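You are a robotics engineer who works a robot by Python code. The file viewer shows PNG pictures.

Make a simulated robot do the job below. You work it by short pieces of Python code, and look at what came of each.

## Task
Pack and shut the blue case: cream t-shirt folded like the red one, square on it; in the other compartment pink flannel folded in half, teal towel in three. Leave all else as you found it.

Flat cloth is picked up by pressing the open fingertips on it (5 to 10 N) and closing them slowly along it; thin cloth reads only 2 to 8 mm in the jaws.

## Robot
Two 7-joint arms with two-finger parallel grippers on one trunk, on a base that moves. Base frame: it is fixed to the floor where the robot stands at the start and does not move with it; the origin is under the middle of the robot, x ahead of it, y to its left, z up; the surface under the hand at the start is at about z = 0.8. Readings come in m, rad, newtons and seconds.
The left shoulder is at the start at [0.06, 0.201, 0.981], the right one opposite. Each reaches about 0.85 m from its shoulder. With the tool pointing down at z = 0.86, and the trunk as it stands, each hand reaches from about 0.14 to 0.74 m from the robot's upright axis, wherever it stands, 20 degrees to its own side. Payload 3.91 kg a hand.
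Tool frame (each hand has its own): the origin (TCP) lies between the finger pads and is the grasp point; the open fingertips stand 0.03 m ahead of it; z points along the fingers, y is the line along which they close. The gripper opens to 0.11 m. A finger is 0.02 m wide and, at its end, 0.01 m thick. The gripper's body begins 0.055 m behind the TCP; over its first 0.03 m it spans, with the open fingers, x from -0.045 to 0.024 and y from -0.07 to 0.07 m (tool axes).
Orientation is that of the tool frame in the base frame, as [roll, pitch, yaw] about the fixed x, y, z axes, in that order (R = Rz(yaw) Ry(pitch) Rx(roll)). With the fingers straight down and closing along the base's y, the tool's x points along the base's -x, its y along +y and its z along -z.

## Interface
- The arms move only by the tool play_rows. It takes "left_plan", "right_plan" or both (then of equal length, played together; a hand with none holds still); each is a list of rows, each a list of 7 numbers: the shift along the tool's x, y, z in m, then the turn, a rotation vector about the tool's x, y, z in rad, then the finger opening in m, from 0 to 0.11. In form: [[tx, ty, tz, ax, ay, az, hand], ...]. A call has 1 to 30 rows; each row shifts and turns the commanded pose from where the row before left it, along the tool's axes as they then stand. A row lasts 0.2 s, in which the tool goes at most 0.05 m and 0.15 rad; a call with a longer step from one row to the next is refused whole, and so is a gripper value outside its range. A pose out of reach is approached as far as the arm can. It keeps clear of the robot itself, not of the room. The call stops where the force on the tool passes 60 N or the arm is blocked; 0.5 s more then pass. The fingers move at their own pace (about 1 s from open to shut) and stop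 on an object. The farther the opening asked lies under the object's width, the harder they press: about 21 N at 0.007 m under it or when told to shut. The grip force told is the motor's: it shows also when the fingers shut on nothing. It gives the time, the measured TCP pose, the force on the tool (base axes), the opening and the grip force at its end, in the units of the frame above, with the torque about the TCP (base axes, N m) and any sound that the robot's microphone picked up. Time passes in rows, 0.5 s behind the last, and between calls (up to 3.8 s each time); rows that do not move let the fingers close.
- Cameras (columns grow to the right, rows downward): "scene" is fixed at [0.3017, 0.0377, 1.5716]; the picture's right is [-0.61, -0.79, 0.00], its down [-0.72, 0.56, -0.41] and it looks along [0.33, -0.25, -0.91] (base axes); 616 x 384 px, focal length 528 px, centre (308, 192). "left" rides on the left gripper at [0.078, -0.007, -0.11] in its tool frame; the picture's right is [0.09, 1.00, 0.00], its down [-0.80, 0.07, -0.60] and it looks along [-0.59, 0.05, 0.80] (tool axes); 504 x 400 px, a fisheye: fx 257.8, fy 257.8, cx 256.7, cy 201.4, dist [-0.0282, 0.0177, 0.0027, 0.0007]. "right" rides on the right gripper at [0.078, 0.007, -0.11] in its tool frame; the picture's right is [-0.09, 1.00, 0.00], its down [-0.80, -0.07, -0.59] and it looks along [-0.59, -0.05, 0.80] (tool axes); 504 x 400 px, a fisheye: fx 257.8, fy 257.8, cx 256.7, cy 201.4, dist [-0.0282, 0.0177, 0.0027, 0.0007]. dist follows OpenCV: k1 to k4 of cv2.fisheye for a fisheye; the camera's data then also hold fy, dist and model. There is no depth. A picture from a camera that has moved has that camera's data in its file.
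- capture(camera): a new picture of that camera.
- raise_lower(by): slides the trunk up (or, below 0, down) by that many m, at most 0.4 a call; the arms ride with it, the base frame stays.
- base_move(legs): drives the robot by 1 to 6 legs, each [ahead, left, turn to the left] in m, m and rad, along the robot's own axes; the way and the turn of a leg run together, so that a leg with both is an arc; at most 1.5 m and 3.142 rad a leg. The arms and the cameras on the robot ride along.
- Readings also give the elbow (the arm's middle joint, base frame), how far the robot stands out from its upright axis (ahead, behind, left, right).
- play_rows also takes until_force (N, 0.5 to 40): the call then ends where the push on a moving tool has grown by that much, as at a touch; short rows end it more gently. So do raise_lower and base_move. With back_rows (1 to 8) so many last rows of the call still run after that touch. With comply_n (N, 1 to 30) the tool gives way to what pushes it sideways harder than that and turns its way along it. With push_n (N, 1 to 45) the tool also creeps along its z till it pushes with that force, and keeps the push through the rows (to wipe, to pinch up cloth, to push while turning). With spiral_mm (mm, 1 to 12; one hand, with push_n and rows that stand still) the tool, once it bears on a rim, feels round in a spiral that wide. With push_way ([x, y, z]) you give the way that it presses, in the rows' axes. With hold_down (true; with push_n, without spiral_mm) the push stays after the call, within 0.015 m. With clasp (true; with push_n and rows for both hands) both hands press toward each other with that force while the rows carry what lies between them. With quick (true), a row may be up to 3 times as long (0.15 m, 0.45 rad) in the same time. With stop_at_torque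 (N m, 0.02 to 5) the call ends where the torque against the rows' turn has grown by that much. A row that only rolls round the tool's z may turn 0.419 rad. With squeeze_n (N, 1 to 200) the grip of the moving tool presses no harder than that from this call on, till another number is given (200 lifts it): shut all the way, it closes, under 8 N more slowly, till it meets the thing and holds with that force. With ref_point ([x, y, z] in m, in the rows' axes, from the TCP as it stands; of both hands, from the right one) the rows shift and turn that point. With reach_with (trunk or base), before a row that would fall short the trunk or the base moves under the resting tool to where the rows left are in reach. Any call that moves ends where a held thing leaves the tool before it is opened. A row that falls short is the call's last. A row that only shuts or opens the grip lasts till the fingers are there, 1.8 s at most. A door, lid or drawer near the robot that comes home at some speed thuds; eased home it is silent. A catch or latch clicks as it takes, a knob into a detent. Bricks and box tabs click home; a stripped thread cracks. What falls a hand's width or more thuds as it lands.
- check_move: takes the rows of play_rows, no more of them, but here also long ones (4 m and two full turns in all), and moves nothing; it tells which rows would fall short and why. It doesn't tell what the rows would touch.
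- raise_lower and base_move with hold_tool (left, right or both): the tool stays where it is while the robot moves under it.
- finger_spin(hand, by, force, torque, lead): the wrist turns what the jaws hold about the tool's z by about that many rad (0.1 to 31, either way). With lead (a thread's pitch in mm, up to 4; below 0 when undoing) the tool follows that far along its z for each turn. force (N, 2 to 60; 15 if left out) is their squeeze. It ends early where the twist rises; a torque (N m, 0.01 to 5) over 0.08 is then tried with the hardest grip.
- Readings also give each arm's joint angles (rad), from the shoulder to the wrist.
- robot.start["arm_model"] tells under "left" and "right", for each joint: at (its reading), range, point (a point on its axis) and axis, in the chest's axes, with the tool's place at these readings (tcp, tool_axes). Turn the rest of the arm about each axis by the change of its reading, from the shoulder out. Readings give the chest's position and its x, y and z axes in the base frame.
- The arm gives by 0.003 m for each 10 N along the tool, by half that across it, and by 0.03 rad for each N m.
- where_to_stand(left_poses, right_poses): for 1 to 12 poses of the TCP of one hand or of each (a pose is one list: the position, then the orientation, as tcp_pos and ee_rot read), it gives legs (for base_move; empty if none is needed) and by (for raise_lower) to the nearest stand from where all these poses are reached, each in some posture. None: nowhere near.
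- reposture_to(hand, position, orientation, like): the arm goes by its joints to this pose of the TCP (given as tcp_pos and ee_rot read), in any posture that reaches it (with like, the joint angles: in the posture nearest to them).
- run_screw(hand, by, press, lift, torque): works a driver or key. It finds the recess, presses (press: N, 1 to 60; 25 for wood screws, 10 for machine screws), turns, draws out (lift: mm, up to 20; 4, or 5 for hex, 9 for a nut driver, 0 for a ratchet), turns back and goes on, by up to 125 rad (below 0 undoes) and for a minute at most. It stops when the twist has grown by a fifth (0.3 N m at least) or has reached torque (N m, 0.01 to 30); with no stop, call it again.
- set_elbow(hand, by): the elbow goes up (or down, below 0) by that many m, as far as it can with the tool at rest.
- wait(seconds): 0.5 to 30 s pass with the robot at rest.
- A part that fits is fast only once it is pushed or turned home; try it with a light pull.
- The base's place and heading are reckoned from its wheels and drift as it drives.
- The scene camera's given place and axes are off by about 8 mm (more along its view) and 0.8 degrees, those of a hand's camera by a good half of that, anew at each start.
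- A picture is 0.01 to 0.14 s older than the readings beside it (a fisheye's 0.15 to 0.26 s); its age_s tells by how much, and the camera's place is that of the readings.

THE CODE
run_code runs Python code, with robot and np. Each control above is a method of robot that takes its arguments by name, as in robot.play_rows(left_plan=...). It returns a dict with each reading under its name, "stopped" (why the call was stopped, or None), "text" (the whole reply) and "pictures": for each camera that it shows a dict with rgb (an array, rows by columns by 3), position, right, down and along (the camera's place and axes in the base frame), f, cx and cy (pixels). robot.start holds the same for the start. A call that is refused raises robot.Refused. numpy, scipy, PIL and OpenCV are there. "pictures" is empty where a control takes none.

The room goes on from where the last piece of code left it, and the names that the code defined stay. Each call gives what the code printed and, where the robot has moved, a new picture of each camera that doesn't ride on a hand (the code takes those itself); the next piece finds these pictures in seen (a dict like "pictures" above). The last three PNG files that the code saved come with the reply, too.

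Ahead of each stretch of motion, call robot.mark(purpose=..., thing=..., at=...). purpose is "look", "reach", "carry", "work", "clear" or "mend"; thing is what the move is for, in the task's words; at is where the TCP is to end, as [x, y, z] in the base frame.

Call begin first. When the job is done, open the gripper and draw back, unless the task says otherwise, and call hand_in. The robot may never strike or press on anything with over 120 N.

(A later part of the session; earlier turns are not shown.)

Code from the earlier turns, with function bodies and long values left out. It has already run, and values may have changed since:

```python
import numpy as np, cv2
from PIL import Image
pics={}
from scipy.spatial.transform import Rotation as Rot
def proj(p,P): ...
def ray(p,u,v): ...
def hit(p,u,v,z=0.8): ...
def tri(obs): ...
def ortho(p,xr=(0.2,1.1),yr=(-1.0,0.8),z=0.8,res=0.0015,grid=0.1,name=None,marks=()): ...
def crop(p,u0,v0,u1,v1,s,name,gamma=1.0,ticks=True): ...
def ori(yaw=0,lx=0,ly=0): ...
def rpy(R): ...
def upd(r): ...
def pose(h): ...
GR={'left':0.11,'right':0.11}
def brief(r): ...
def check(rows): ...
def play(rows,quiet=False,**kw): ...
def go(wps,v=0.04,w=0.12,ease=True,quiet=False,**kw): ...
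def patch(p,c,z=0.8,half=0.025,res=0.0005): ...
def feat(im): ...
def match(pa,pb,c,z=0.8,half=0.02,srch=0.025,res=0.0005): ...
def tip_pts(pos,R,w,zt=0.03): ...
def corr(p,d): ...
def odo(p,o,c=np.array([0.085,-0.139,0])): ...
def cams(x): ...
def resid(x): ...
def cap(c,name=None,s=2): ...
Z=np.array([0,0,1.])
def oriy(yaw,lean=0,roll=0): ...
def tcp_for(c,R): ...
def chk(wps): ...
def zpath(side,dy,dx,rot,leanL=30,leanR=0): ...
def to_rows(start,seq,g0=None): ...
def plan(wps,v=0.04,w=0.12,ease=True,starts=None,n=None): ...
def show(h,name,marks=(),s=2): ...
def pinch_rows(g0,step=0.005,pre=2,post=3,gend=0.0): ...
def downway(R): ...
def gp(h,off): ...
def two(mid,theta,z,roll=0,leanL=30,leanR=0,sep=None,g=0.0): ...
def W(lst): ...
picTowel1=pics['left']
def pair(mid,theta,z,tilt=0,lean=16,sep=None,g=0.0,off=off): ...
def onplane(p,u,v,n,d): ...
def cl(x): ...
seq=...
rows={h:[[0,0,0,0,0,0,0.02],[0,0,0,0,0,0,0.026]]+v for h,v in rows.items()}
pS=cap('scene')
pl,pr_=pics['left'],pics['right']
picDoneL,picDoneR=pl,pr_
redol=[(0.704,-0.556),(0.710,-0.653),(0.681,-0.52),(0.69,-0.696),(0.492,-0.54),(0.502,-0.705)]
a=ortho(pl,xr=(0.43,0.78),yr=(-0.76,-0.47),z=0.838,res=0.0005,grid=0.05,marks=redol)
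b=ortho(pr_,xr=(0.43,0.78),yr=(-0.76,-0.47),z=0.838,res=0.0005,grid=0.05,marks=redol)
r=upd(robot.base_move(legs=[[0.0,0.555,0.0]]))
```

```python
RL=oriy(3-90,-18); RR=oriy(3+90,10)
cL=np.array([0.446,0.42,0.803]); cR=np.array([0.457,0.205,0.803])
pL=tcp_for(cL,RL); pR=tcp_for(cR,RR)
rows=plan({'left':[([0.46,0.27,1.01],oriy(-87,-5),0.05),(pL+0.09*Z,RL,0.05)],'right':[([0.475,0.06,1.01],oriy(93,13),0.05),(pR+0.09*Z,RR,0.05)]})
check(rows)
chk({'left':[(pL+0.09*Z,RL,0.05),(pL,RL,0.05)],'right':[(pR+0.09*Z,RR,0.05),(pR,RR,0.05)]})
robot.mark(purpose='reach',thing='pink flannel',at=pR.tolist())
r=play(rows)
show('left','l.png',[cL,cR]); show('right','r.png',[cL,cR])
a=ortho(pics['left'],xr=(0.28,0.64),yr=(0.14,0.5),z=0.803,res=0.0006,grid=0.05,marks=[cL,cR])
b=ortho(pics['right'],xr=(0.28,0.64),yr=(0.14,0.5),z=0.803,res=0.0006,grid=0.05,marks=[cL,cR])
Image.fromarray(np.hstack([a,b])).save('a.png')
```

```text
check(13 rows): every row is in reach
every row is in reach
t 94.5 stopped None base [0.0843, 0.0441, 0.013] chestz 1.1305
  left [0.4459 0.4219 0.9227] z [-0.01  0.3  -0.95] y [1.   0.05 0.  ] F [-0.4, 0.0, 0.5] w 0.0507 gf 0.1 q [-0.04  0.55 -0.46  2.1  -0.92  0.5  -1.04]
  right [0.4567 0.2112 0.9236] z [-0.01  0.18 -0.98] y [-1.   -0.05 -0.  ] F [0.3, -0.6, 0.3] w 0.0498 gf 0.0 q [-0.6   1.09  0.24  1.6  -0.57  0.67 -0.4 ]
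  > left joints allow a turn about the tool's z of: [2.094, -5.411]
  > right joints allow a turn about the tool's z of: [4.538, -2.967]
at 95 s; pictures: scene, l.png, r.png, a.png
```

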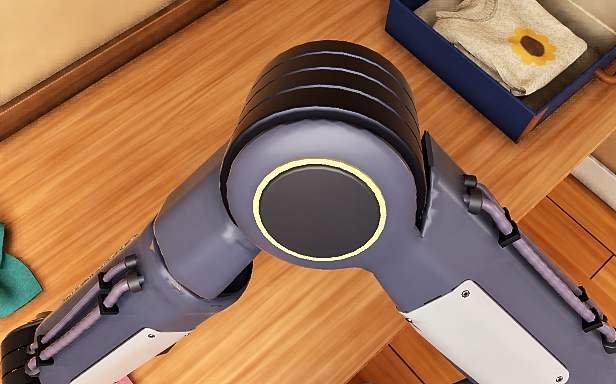

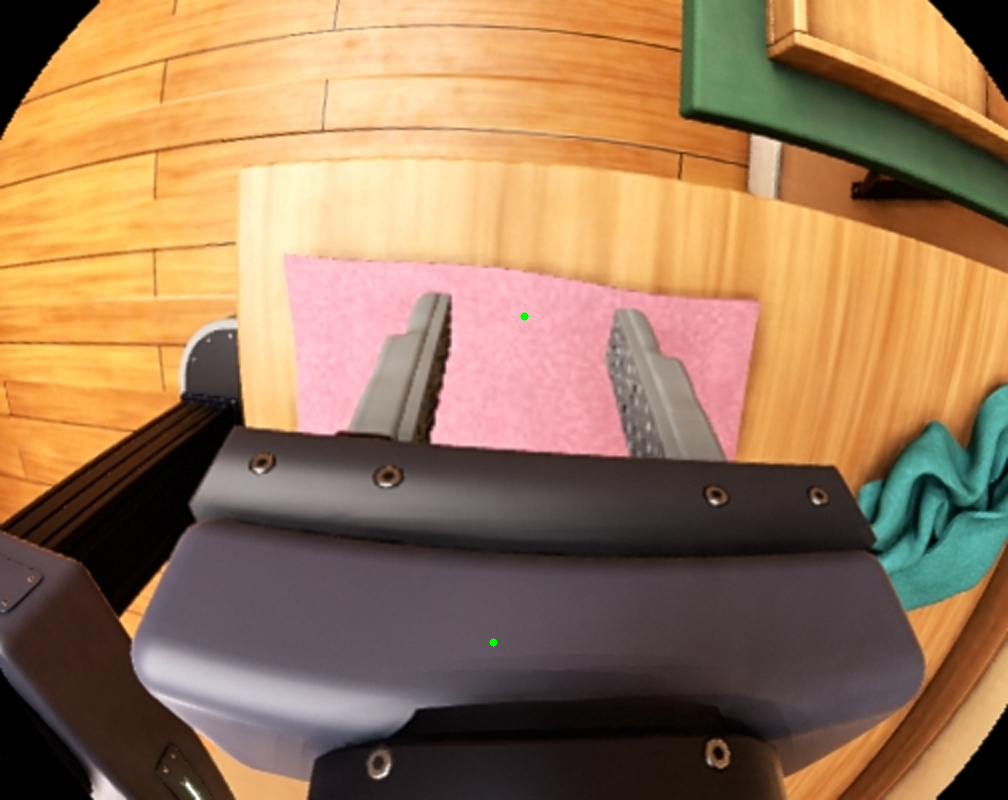

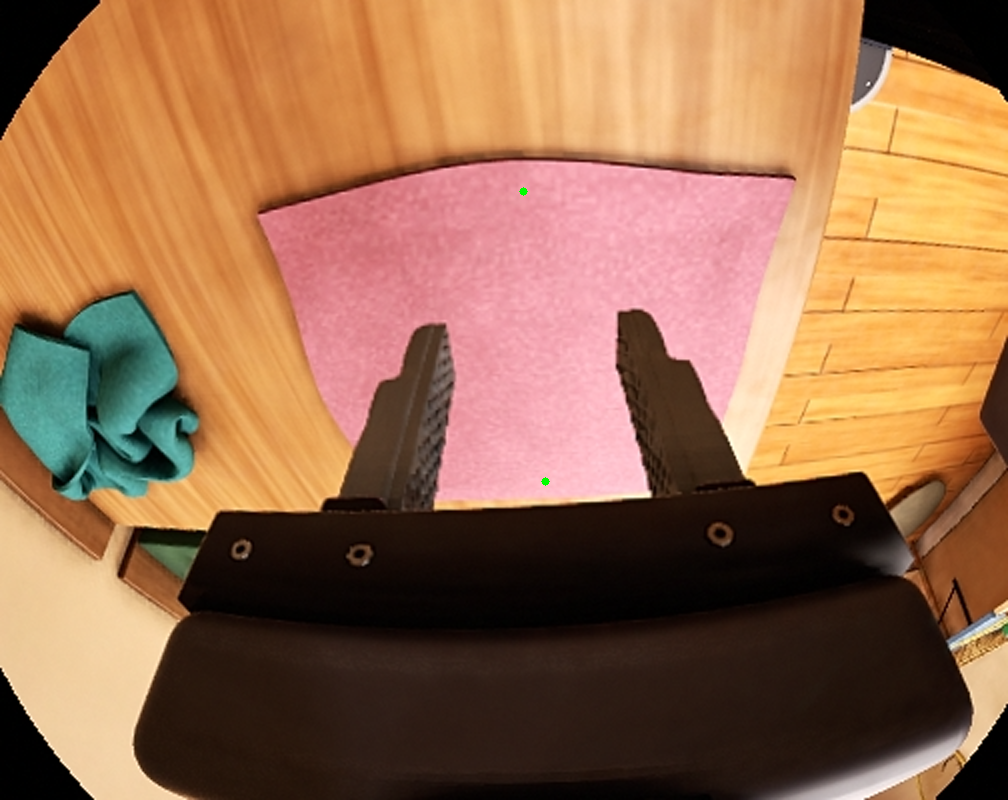

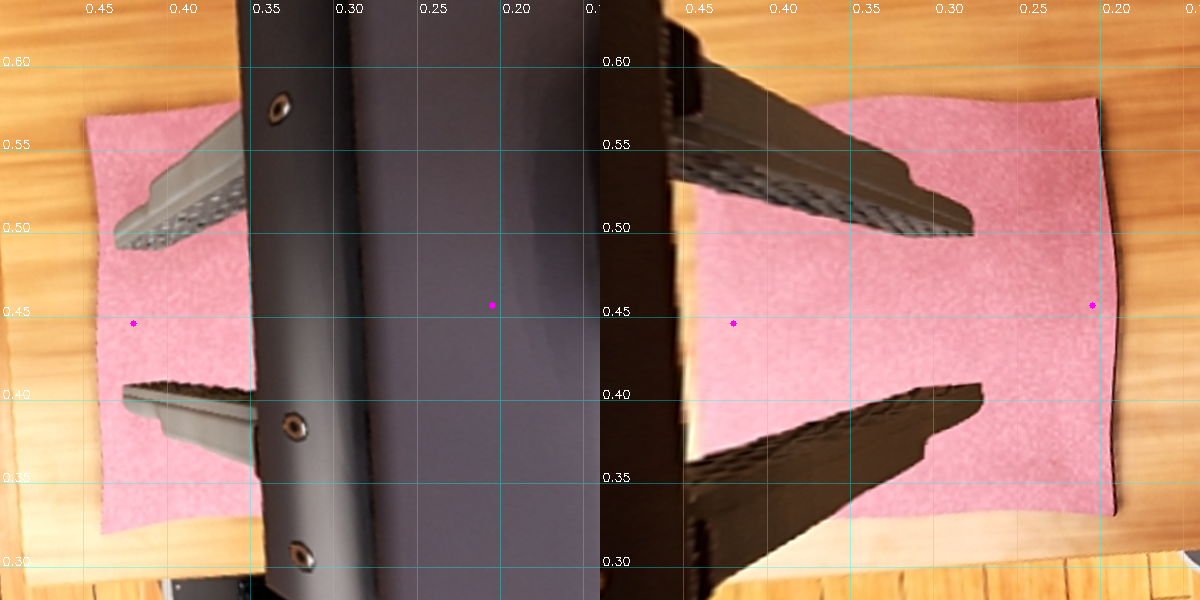

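```python
picTowel3=pics['right']; picTowel4=pics['left']
cL=np.array([0.4457,0.414,0.804]); cR=np.array([0.4555,0.201,0.804])
pL=tcp_for(cL,RL); pR=tcp_for(cR,RR)
robot.mark(purpose='reach',thing='pink flannel',at=pR.tolist())
r=go({'left':[(pL+0.001*Z,RL,0.05)],'right':[(pR+0.001*Z,RR,0.05)]},v=0.016,ease=True)
pr=pinch_rows(0.05,step=0.0062,pre=2,post=2)
r=play({'left':pr,'right':pr},push_n=7)
show('left','l.png'); show('right','r.png');
```

```text
t 96.4 stopped None base [0.0843, 0.0441, 0.013] chestz 1.1305
  left [0.4445 0.4141 0.8385] z [-0.02  0.31 -0.95] y [ 1.    0.05 -0.01] F [0.2, -0.1, 0.2] w 0.0507 gf 0.1 q [-0.09  0.89 -0.59  2.05 -1.04  0.22 -0.79]
  right [0.4558 0.206  0.8388] z [-0.01  0.17 -0.98] y [-1.   -0.05  0.  ] F [-0.4, -0.1, 0.7] w 0.0498 gf 0.1 q [-0.6   1.27  0.16  1.58 -0.63  0.5  -0.37]
  > left joints allow a turn about the tool's z of: [2.443, -5.934]
  > right joints allow a turn about the tool's z of: [4.538, -2.967]
t 105.3 stopped None base [0.0843, 0.0441, 0.013] chestz 1.1306
  left [0.4437 0.4148 0.8342] z [-0.02  0.31 -0.95] y [ 1.    0.05 -0.  ] F [1.2, -1.0, 8.4] w 0.0081 gf 9.7 q [-0.09  0.9  -0.61  2.05 -1.05  0.21 -0.78]
  right [0.4546 0.208  0.8351] z [-0.01  0.17 -0.99] y [-1.   -0.05  0.  ] F [0.3, 0.3, 5.5] w 0.0078 gf 4.4 q [-0.6   1.28  0.16  1.56 -0.63  0.5  -0.37]
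  > left_mean force: [0.34, -0.67, 6.79]
  > right_mean force: [-0.14, 0.33, 6.7]
  > left joints allow a turn about the tool's z of: [2.443, -5.934]
  > right joints allow a turn about the tool's z of: [4.538, -2.967]
at 105 s; pictures: scene, l.png, r.png
```

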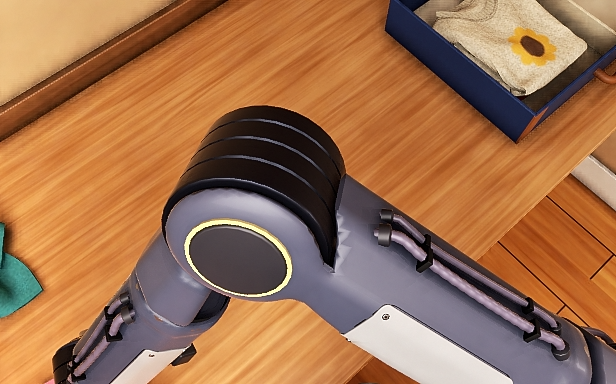

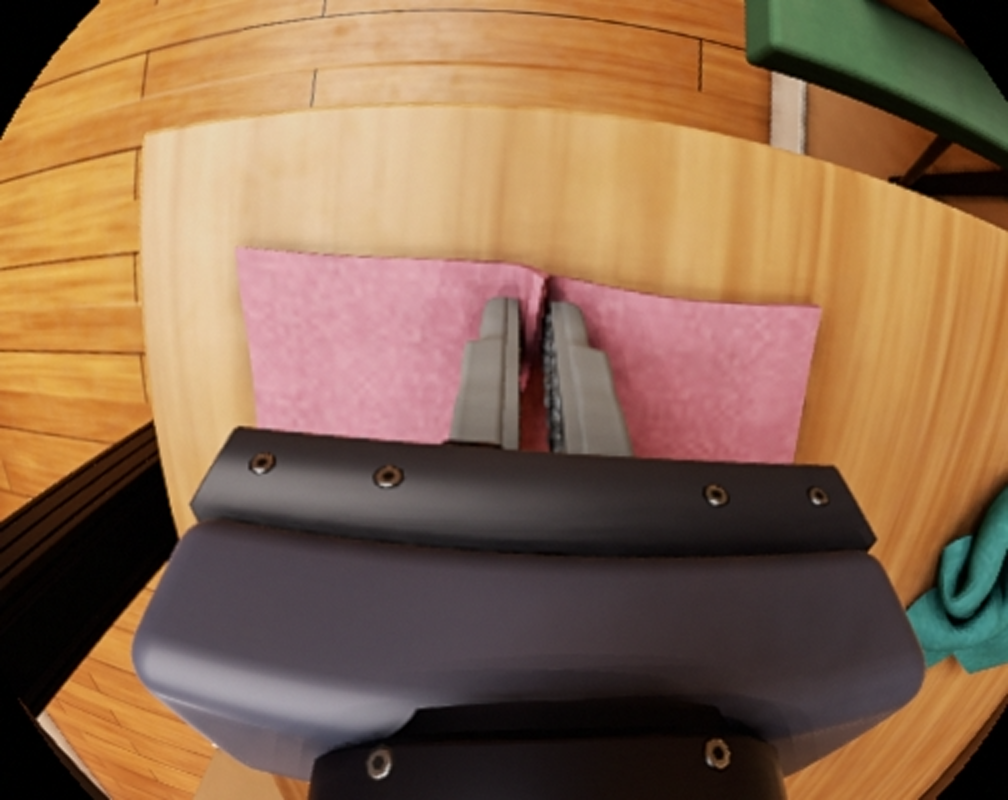

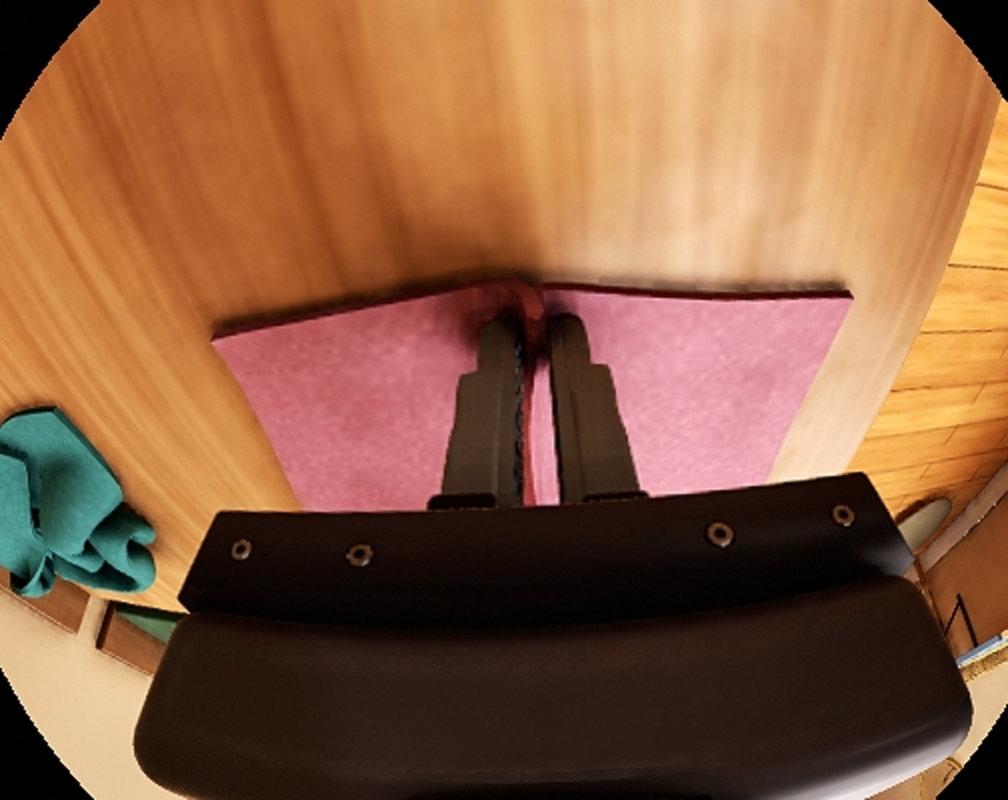

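```python
oL=np.array([-0.01,0,0.03]); oR=np.array([0.01,0,0.03])
gL=gp('left',oL); gR=gp('right',oR); SEP3=np.linalg.norm((gL-gR)[:2])+0.001; mid=(gL+gR)/2; print(gL,gR,SEP3,mid)
def line(mid,phi,z,roll=0,leanL=-18,leanR=10,sep=None,g=0.0):
    """left hand at +phi end, cameras outward. roll>0: fingers point to the left of phi"""
    a=np.radians(phi); u=np.array([np.cos(a),np.sin(a),0]); sep=sep or SEP3
    m=np.array([mid[0],mid[1],z]); T=Rot.from_rotvec(u*np.radians(roll)).as_matrix()
    RL=T@oriy(phi-180,leanL); RR=T@oriy(phi,leanR)
    return (m+u*sep/2-RL@oL,RL,g),(m-u*sep/2-RR@oR,RR,g)
seq=[line(mid,93,0.87),line(mid+[0.005,-0.01,0],91,0.94),line((0.51,0.15),55,1.01),line((0.55,-0.07),4,1.03)]
rows=plan(W(seq),v=0.03,w=0.11); check(rows)
by=0.044+0.70
chk(W(seq+[line((0.607,-0.90+by),3.3,0.93),line((0.604,-0.80+by),3.3,0.82,-12)]));
```

```text
[0.44362827 0.41467761 0.80257754] [0.45483761 0.2032568  0.80383587] 0.21271775982390784 [0.44923294 0.30896721 0.80320671]
check(26 rows): every row is in reach
every row is in reach
at 105 s; pictures: scene
```

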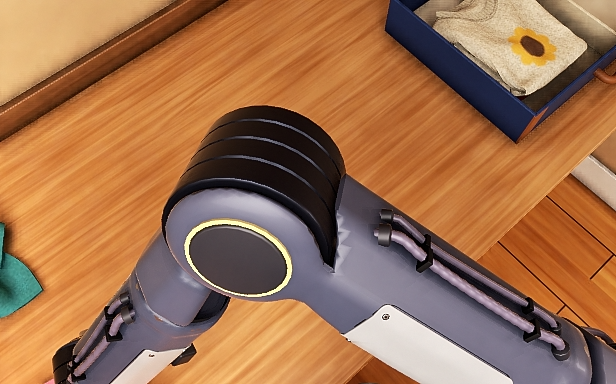

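```python
robot.mark(purpose='carry',thing='pink flannel',at=seq[-1][1][0].tolist())
r=play(rows); print(r['stands out'],r['right_elbow'],r['left_elbow'])
show('left','l.png'); show('right','r.png');
```

```text
t 111.6 stopped None base [0.0843, 0.0441, 0.013] chestz 1.1297
  left [ 0.6577 -0.0583  1.059 ] z [ 0.31  0.02 -0.95] y [ 0.07 -1.    0.  ] F [-1.5, 0.1, 0.2] w 0.0048 gf 21.0 q [-0.53  1.05  0.24  1.06 -0.77  1.13 -2.11]
  right [ 0.45   -0.0781  1.0569] z [ 0.17  0.01 -0.99] y [-0.07  1.    0.  ] F [0.7, 0.0, 0.3] w 0.0045 gf 20.7 q [-0.59  0.25 -0.21  2.16 -0.48  0.76  0.66]
  > left joints allow a turn about the tool's z of: [0.873, -5.585]
  > right joints allow a turn about the tool's z of: [3.84, -3.84]
[0.631, 0.287, 0.296, 0.339] [0.2157, -0.2286, 1.4531] [0.3965, 0.1625, 1.3379]
at 112 s; pictures: scene, l.png, r.png
```

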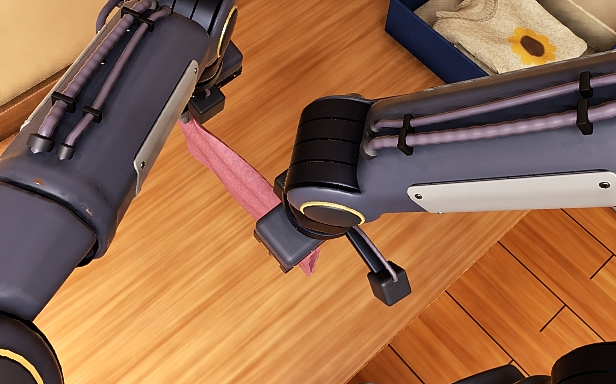

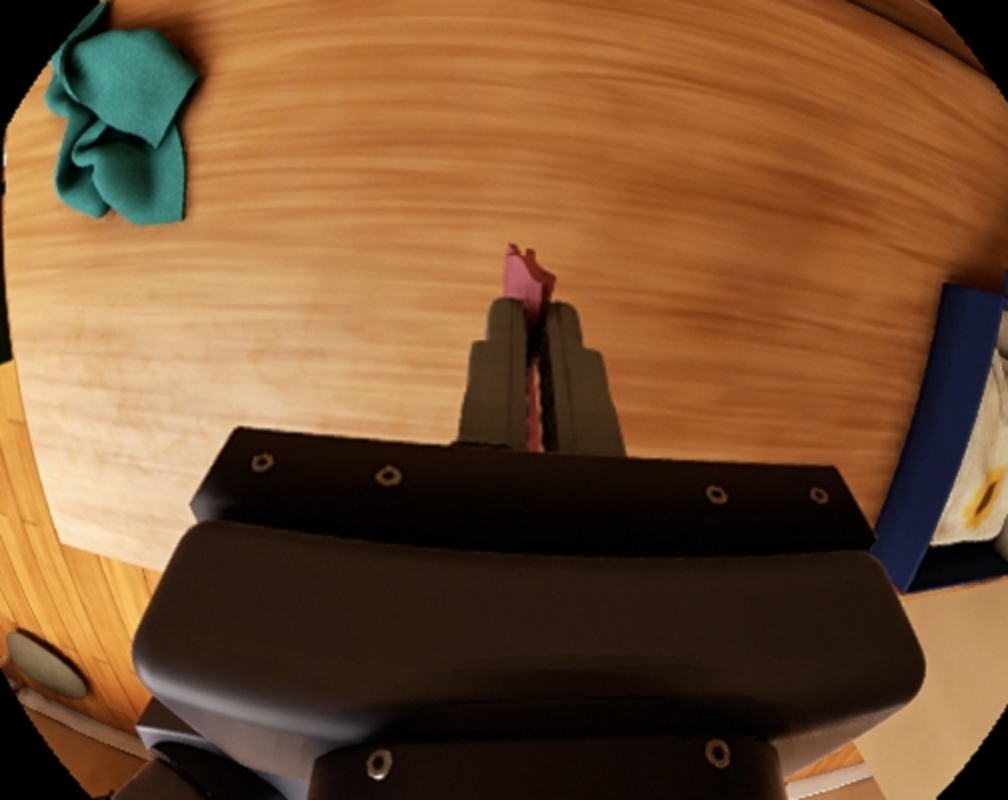

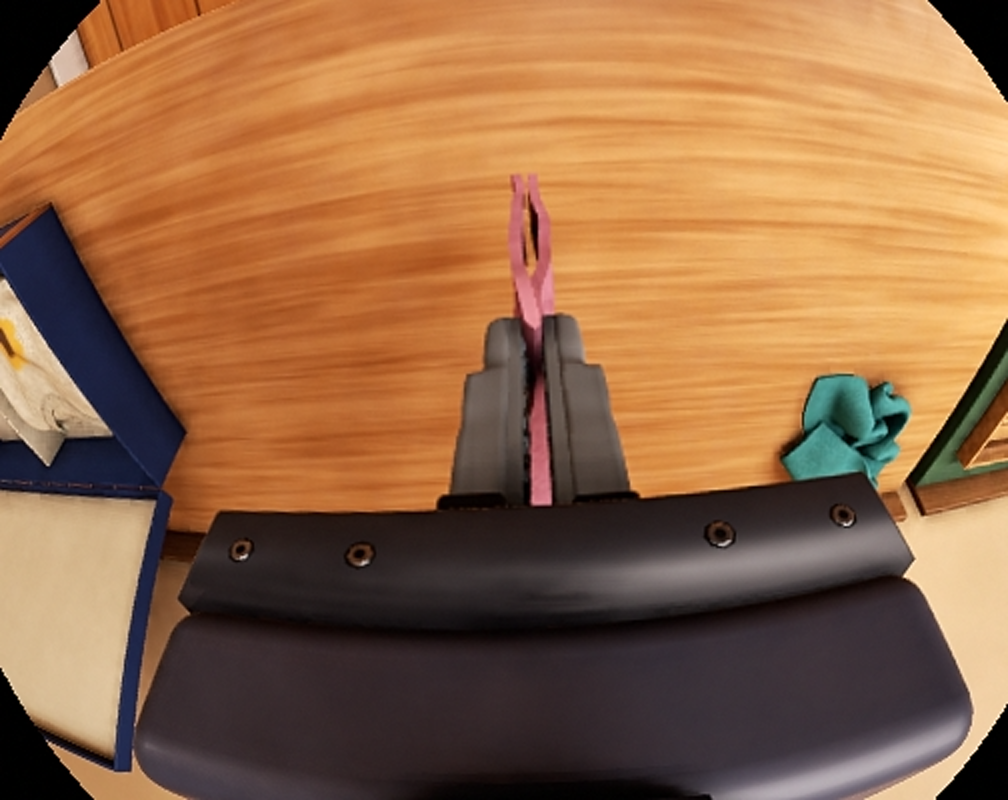

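```python
picTowel5=pics['left']; picTowel6=pics['right']
robot.mark(purpose='carry',thing='pink flannel',at=[0.46,-0.83,1.057])
r=upd(robot.base_move(legs=[[0.0,-0.765,0.0]])); brief(r); print(r['stands out'])
show('left','l.png'); show('right','r.png')
a=ortho(pics['left'],xr=(0.40,0.82),yr=(-1.0,-0.64),z=0.808,res=0.0006,grid=0.05)
b=ortho(pics['right'],xr=(0.40,0.82),yr=(-1.0,-0.64),z=0.808,res=0.0006,grid=0.05)
Image.fromarray(np.hstack([a,b])).save('a.png')
```

```text
t 116.5 stopped None base [0.0875, -0.7181, 0.002] chestz 1.1297
  left [ 0.6547 -0.8263  1.0598] z [ 0.3   0.02 -0.95] y [ 0.06 -1.    0.  ] F [-0.6, -0.7, -0.2] w 0.0048 gf 21.2 q [-0.53  1.05  0.24  1.06 -0.77  1.13 -2.11]
  right [ 0.4476 -0.8401  1.0576] z [ 0.17  0.01 -0.99] y [-0.06  1.   -0.  ] F [0.2, -1.4, 0.5] w 0.0045 gf 21.2 q [-0.59  0.25 -0.21  2.16 -0.48  0.76  0.66]
[0.631, 0.287, 0.296, 0.339]
at 118 s; pictures: scene, l.png, r.png, a.png
```

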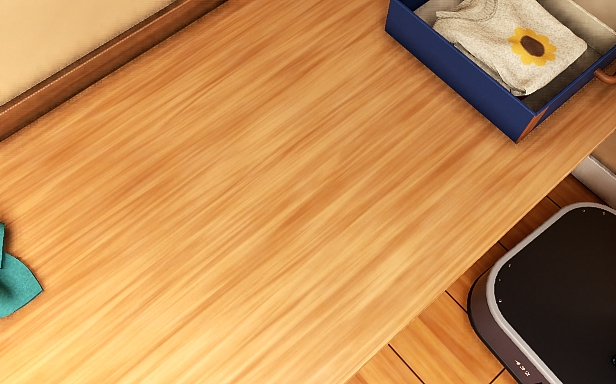

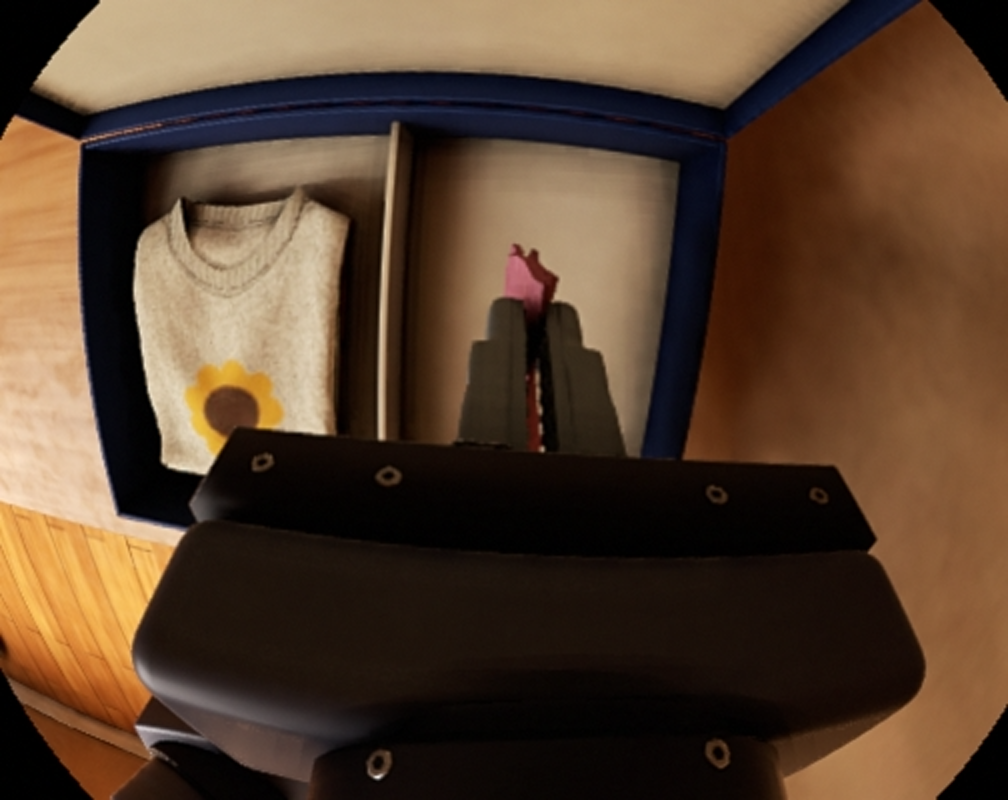

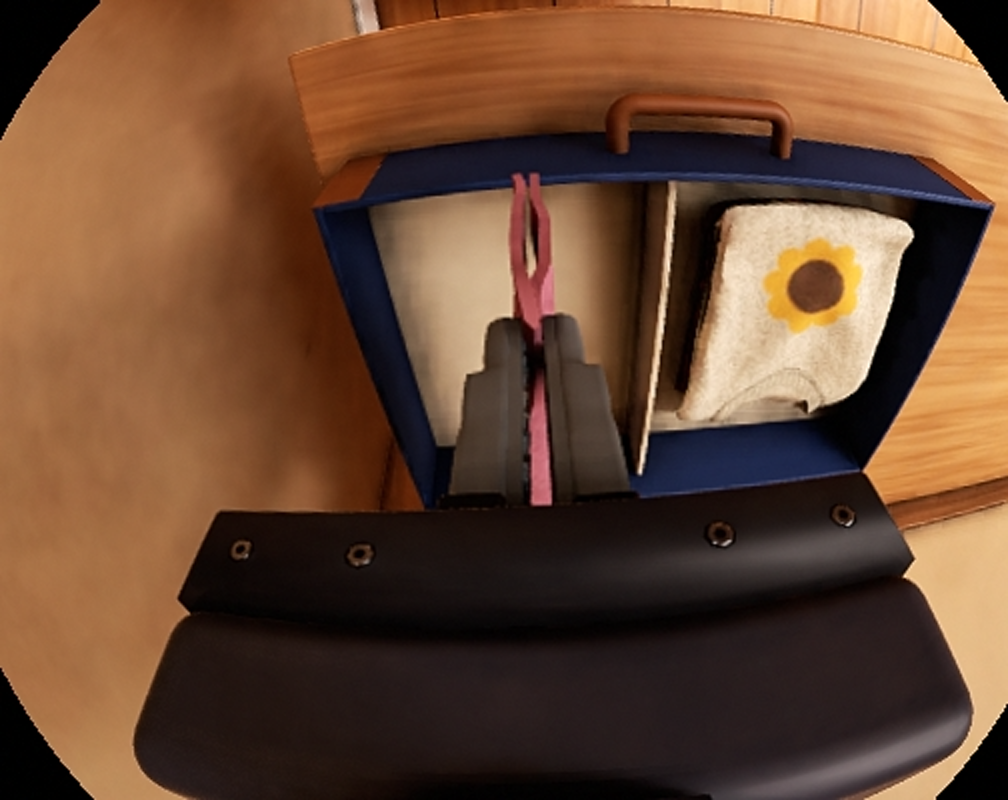

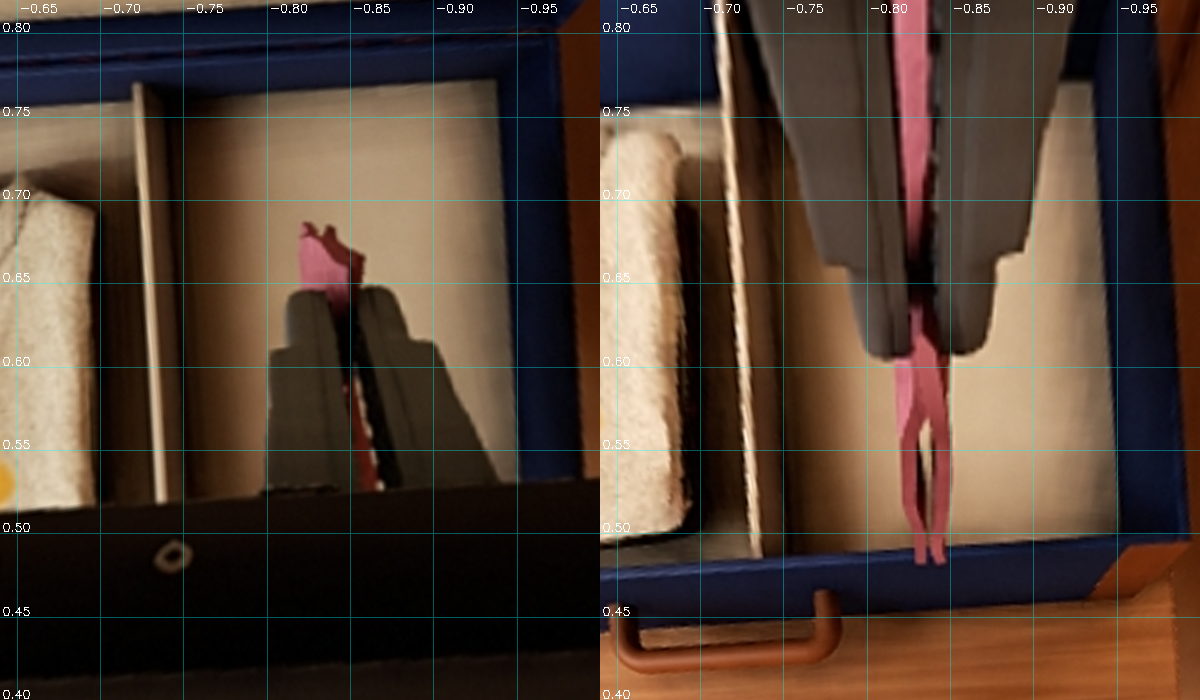

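```python
def cm(y,x0=0.609): return (x0-(y+0.847)*0.056,y)
PH=3.2
seq=[line((0.59,-0.885),PH,0.985),line(cm(-0.921),PH,0.935),line(cm(-0.918),PH,0.914),line(cm(-0.90),PH,0.903),line(cm(-0.868),PH,0.874,-4),line(cm(-0.835),PH,0.843,-11),line(cm(-0.812),PH,0.822,-15)]
rows=plan(W(seq),v=0.016,w=0.07); check(rows)
robot.mark(purpose='carry',thing='pink flannel',at=seq[-1][1][0].tolist())
r=play(rows)
show('left','l.png'); show('right','r.png');
```

```text
check(23 rows): every row is in reach
t 123.9 stopped None base [0.0875, -0.718, 0.002] chestz 1.1301
  left [ 0.715  -0.7973  0.8525] z [ 0.32 -0.23 -0.92] y [ 0.05 -0.96  0.26] F [-0.3, 0.4, 0.1] w 0.0048 gf 21.1 q [-0.25  1.38  0.23  1.05 -0.83  0.56 -2.17]
  right [ 0.5063 -0.8111  0.8512] z [ 0.19 -0.24 -0.95] y [-0.05  0.97 -0.26] F [2.1, 1.2, 2.0] w 0.0045 gf 21.1 q [-0.82  1.14 -0.55  1.95 -0.44  0.28  0.85]
  > left joints allow a turn about the tool's z of: [0.873, -3.665]
  > right joints allow a turn about the tool's z of: [3.491, -4.538]
at 124 s; pictures: scene, l.png, r.png
```

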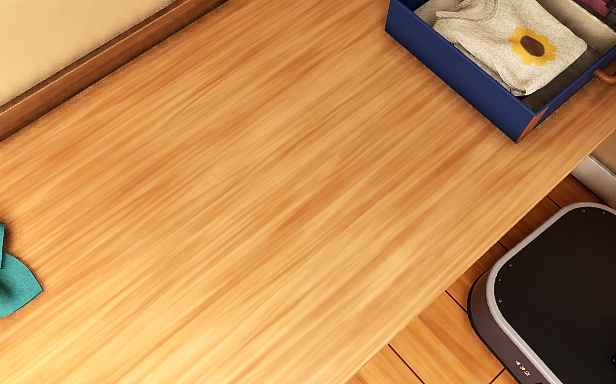

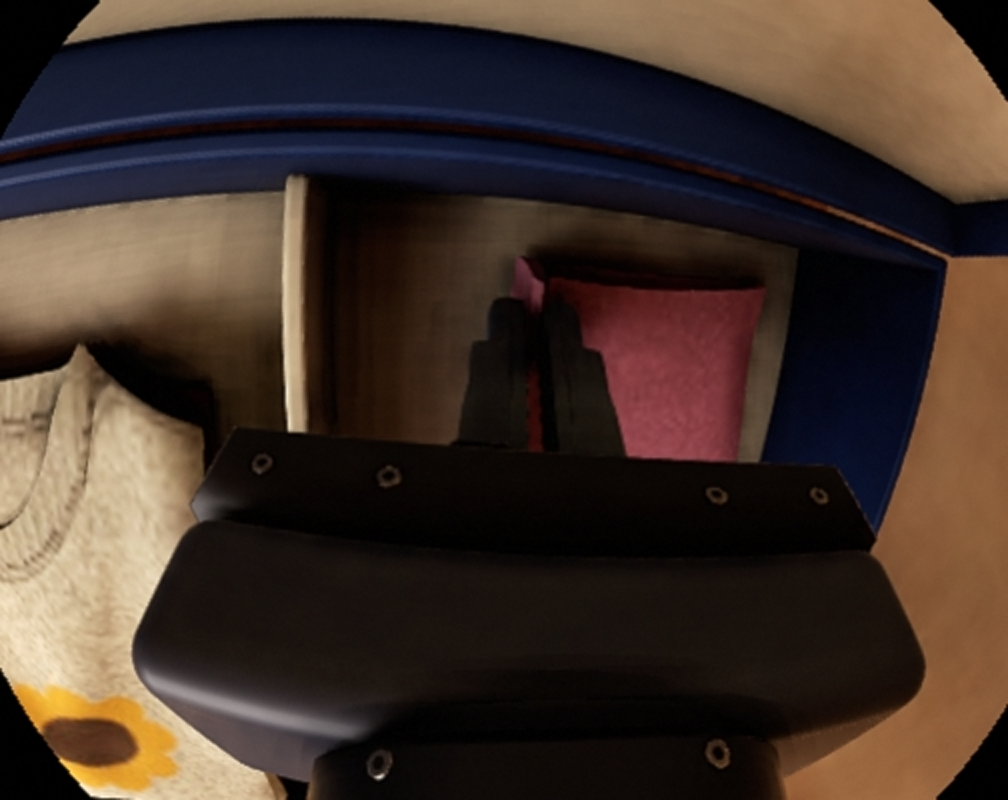

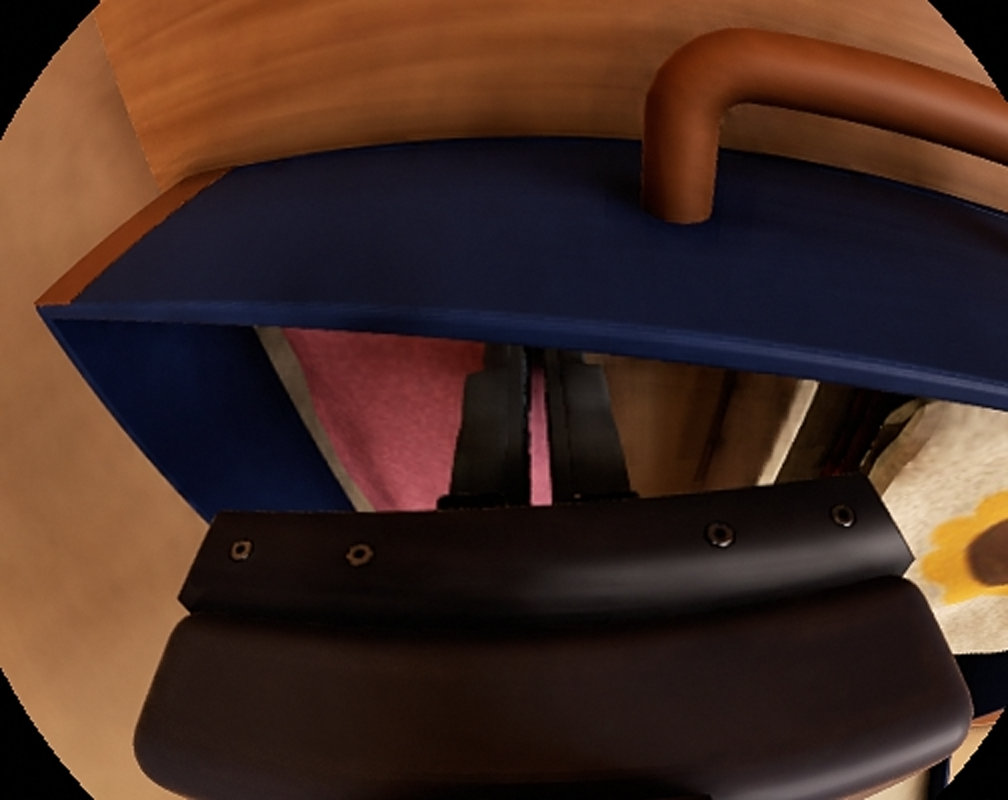

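```python
seq=[line(cm(-0.803,0.611),PH,0.84,-15,g=0.03),line(cm(-0.792,0.61),PH,0.885,-12,g=0.03),line((0.565,-0.78),PH,1.0,0,g=0.05)]
GR['left']=GR['right']=0.03
rows=plan(W(seq),v=0.025,w=0.09)
rows={h:[[0,0,0,0,0,0,0.03]]+v for h,v in rows.items()}
check(rows)
robot.mark(purpose='clear',thing='pink flannel',at=seq[-1][1][0].tolist())
r=play(rows)
show('left','l.png'); show('right','r.png')
a=ortho(pics['left'],xr=(0.40,0.82),yr=(-1.0,-0.64),z=0.815,res=0.0006,grid=0.05)
b=ortho(pics['right'],xr=(0.40,0.82),yr=(-1.0,-0.64),z=0.815,res=0.0006,grid=0.05)
Image.fromarray(np.hstack([a,b])).save('a.png')
```

```text
check(10 rows): every row is in reach
t 126.9 stopped None base [0.0875, -0.7179, 0.002] chestz 1.1298
  left [ 0.6713 -0.7754  1.0333] z [ 0.3   0.01 -0.95] y [ 0.05 -1.    0.  ] F [-0.1, 0.4, -0.3] w 0.0499 gf 0.0 q [-0.43  1.01  0.22  1.18 -0.79  1.03 -2.15]
  right [ 0.4614 -0.7867  1.0323] z [ 0.17  0.01 -0.99] y [-0.06  1.    0.  ] F [0.5, -0.2, 0.6] w 0.0494 gf 0.0 q [-0.85  0.46 -0.41  2.09 -0.34  0.66  0.67]
  > left joints allow a turn about the tool's z of: [0.873, -5.061]
  > right joints allow a turn about the tool's z of: [3.665, -4.189]
at 127 s; pictures: scene, l.png, r.png, a.png
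```

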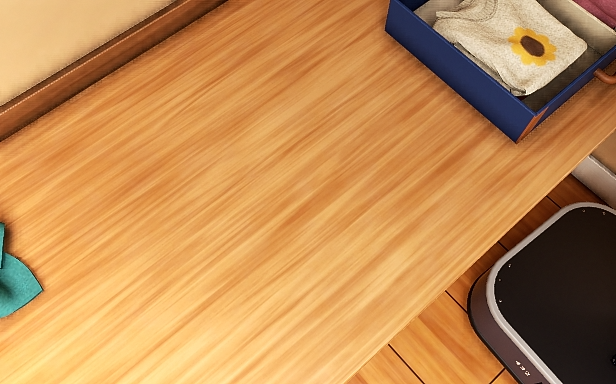

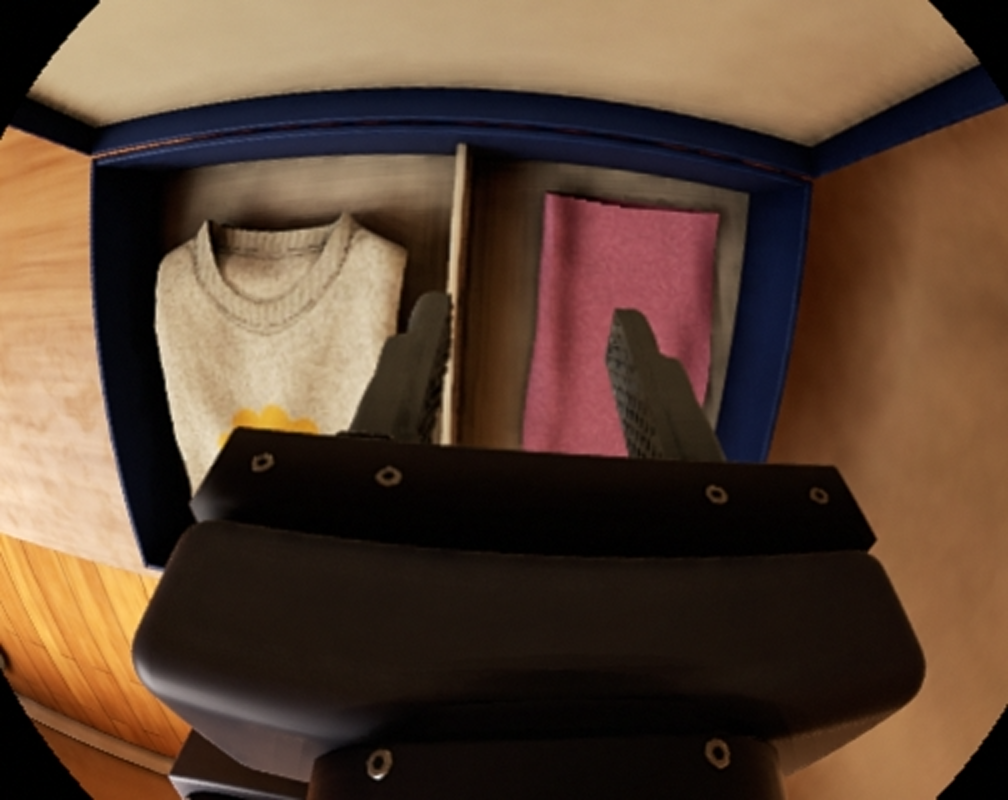

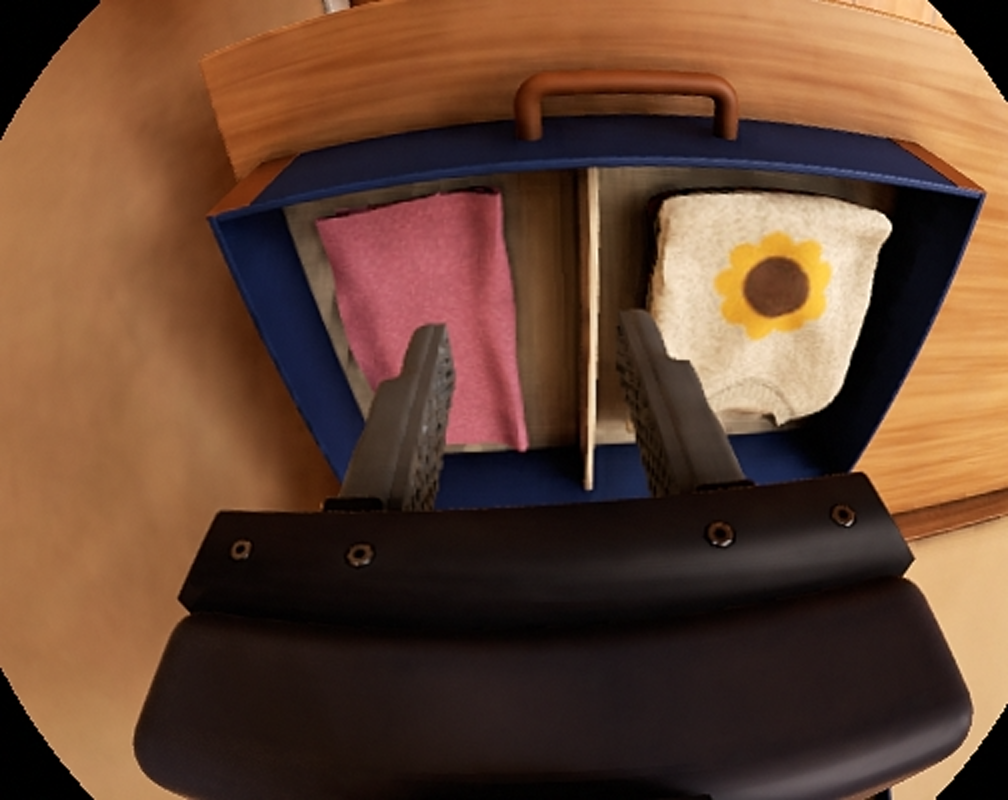

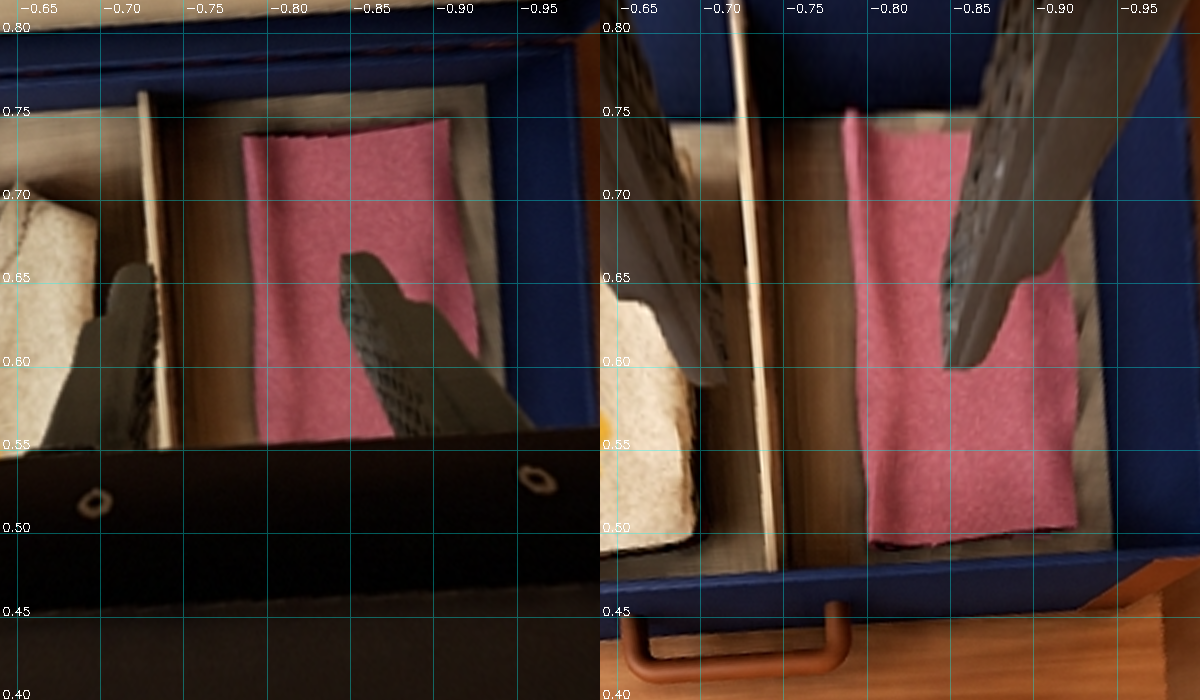

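```python
picFl=(pics['left'],pics['right'])
crop(picTowel3,0,135,110,260,8,'a.png',0.6)
crop(picTowel5,10,0,115,120,8,'b.png',0.6)
pS=cap('scene'); crop(pS,0,210,70,330,8,'c.png',0.6)
```

```text
at 127 s; pictures: a.png, b.png, c.png
```

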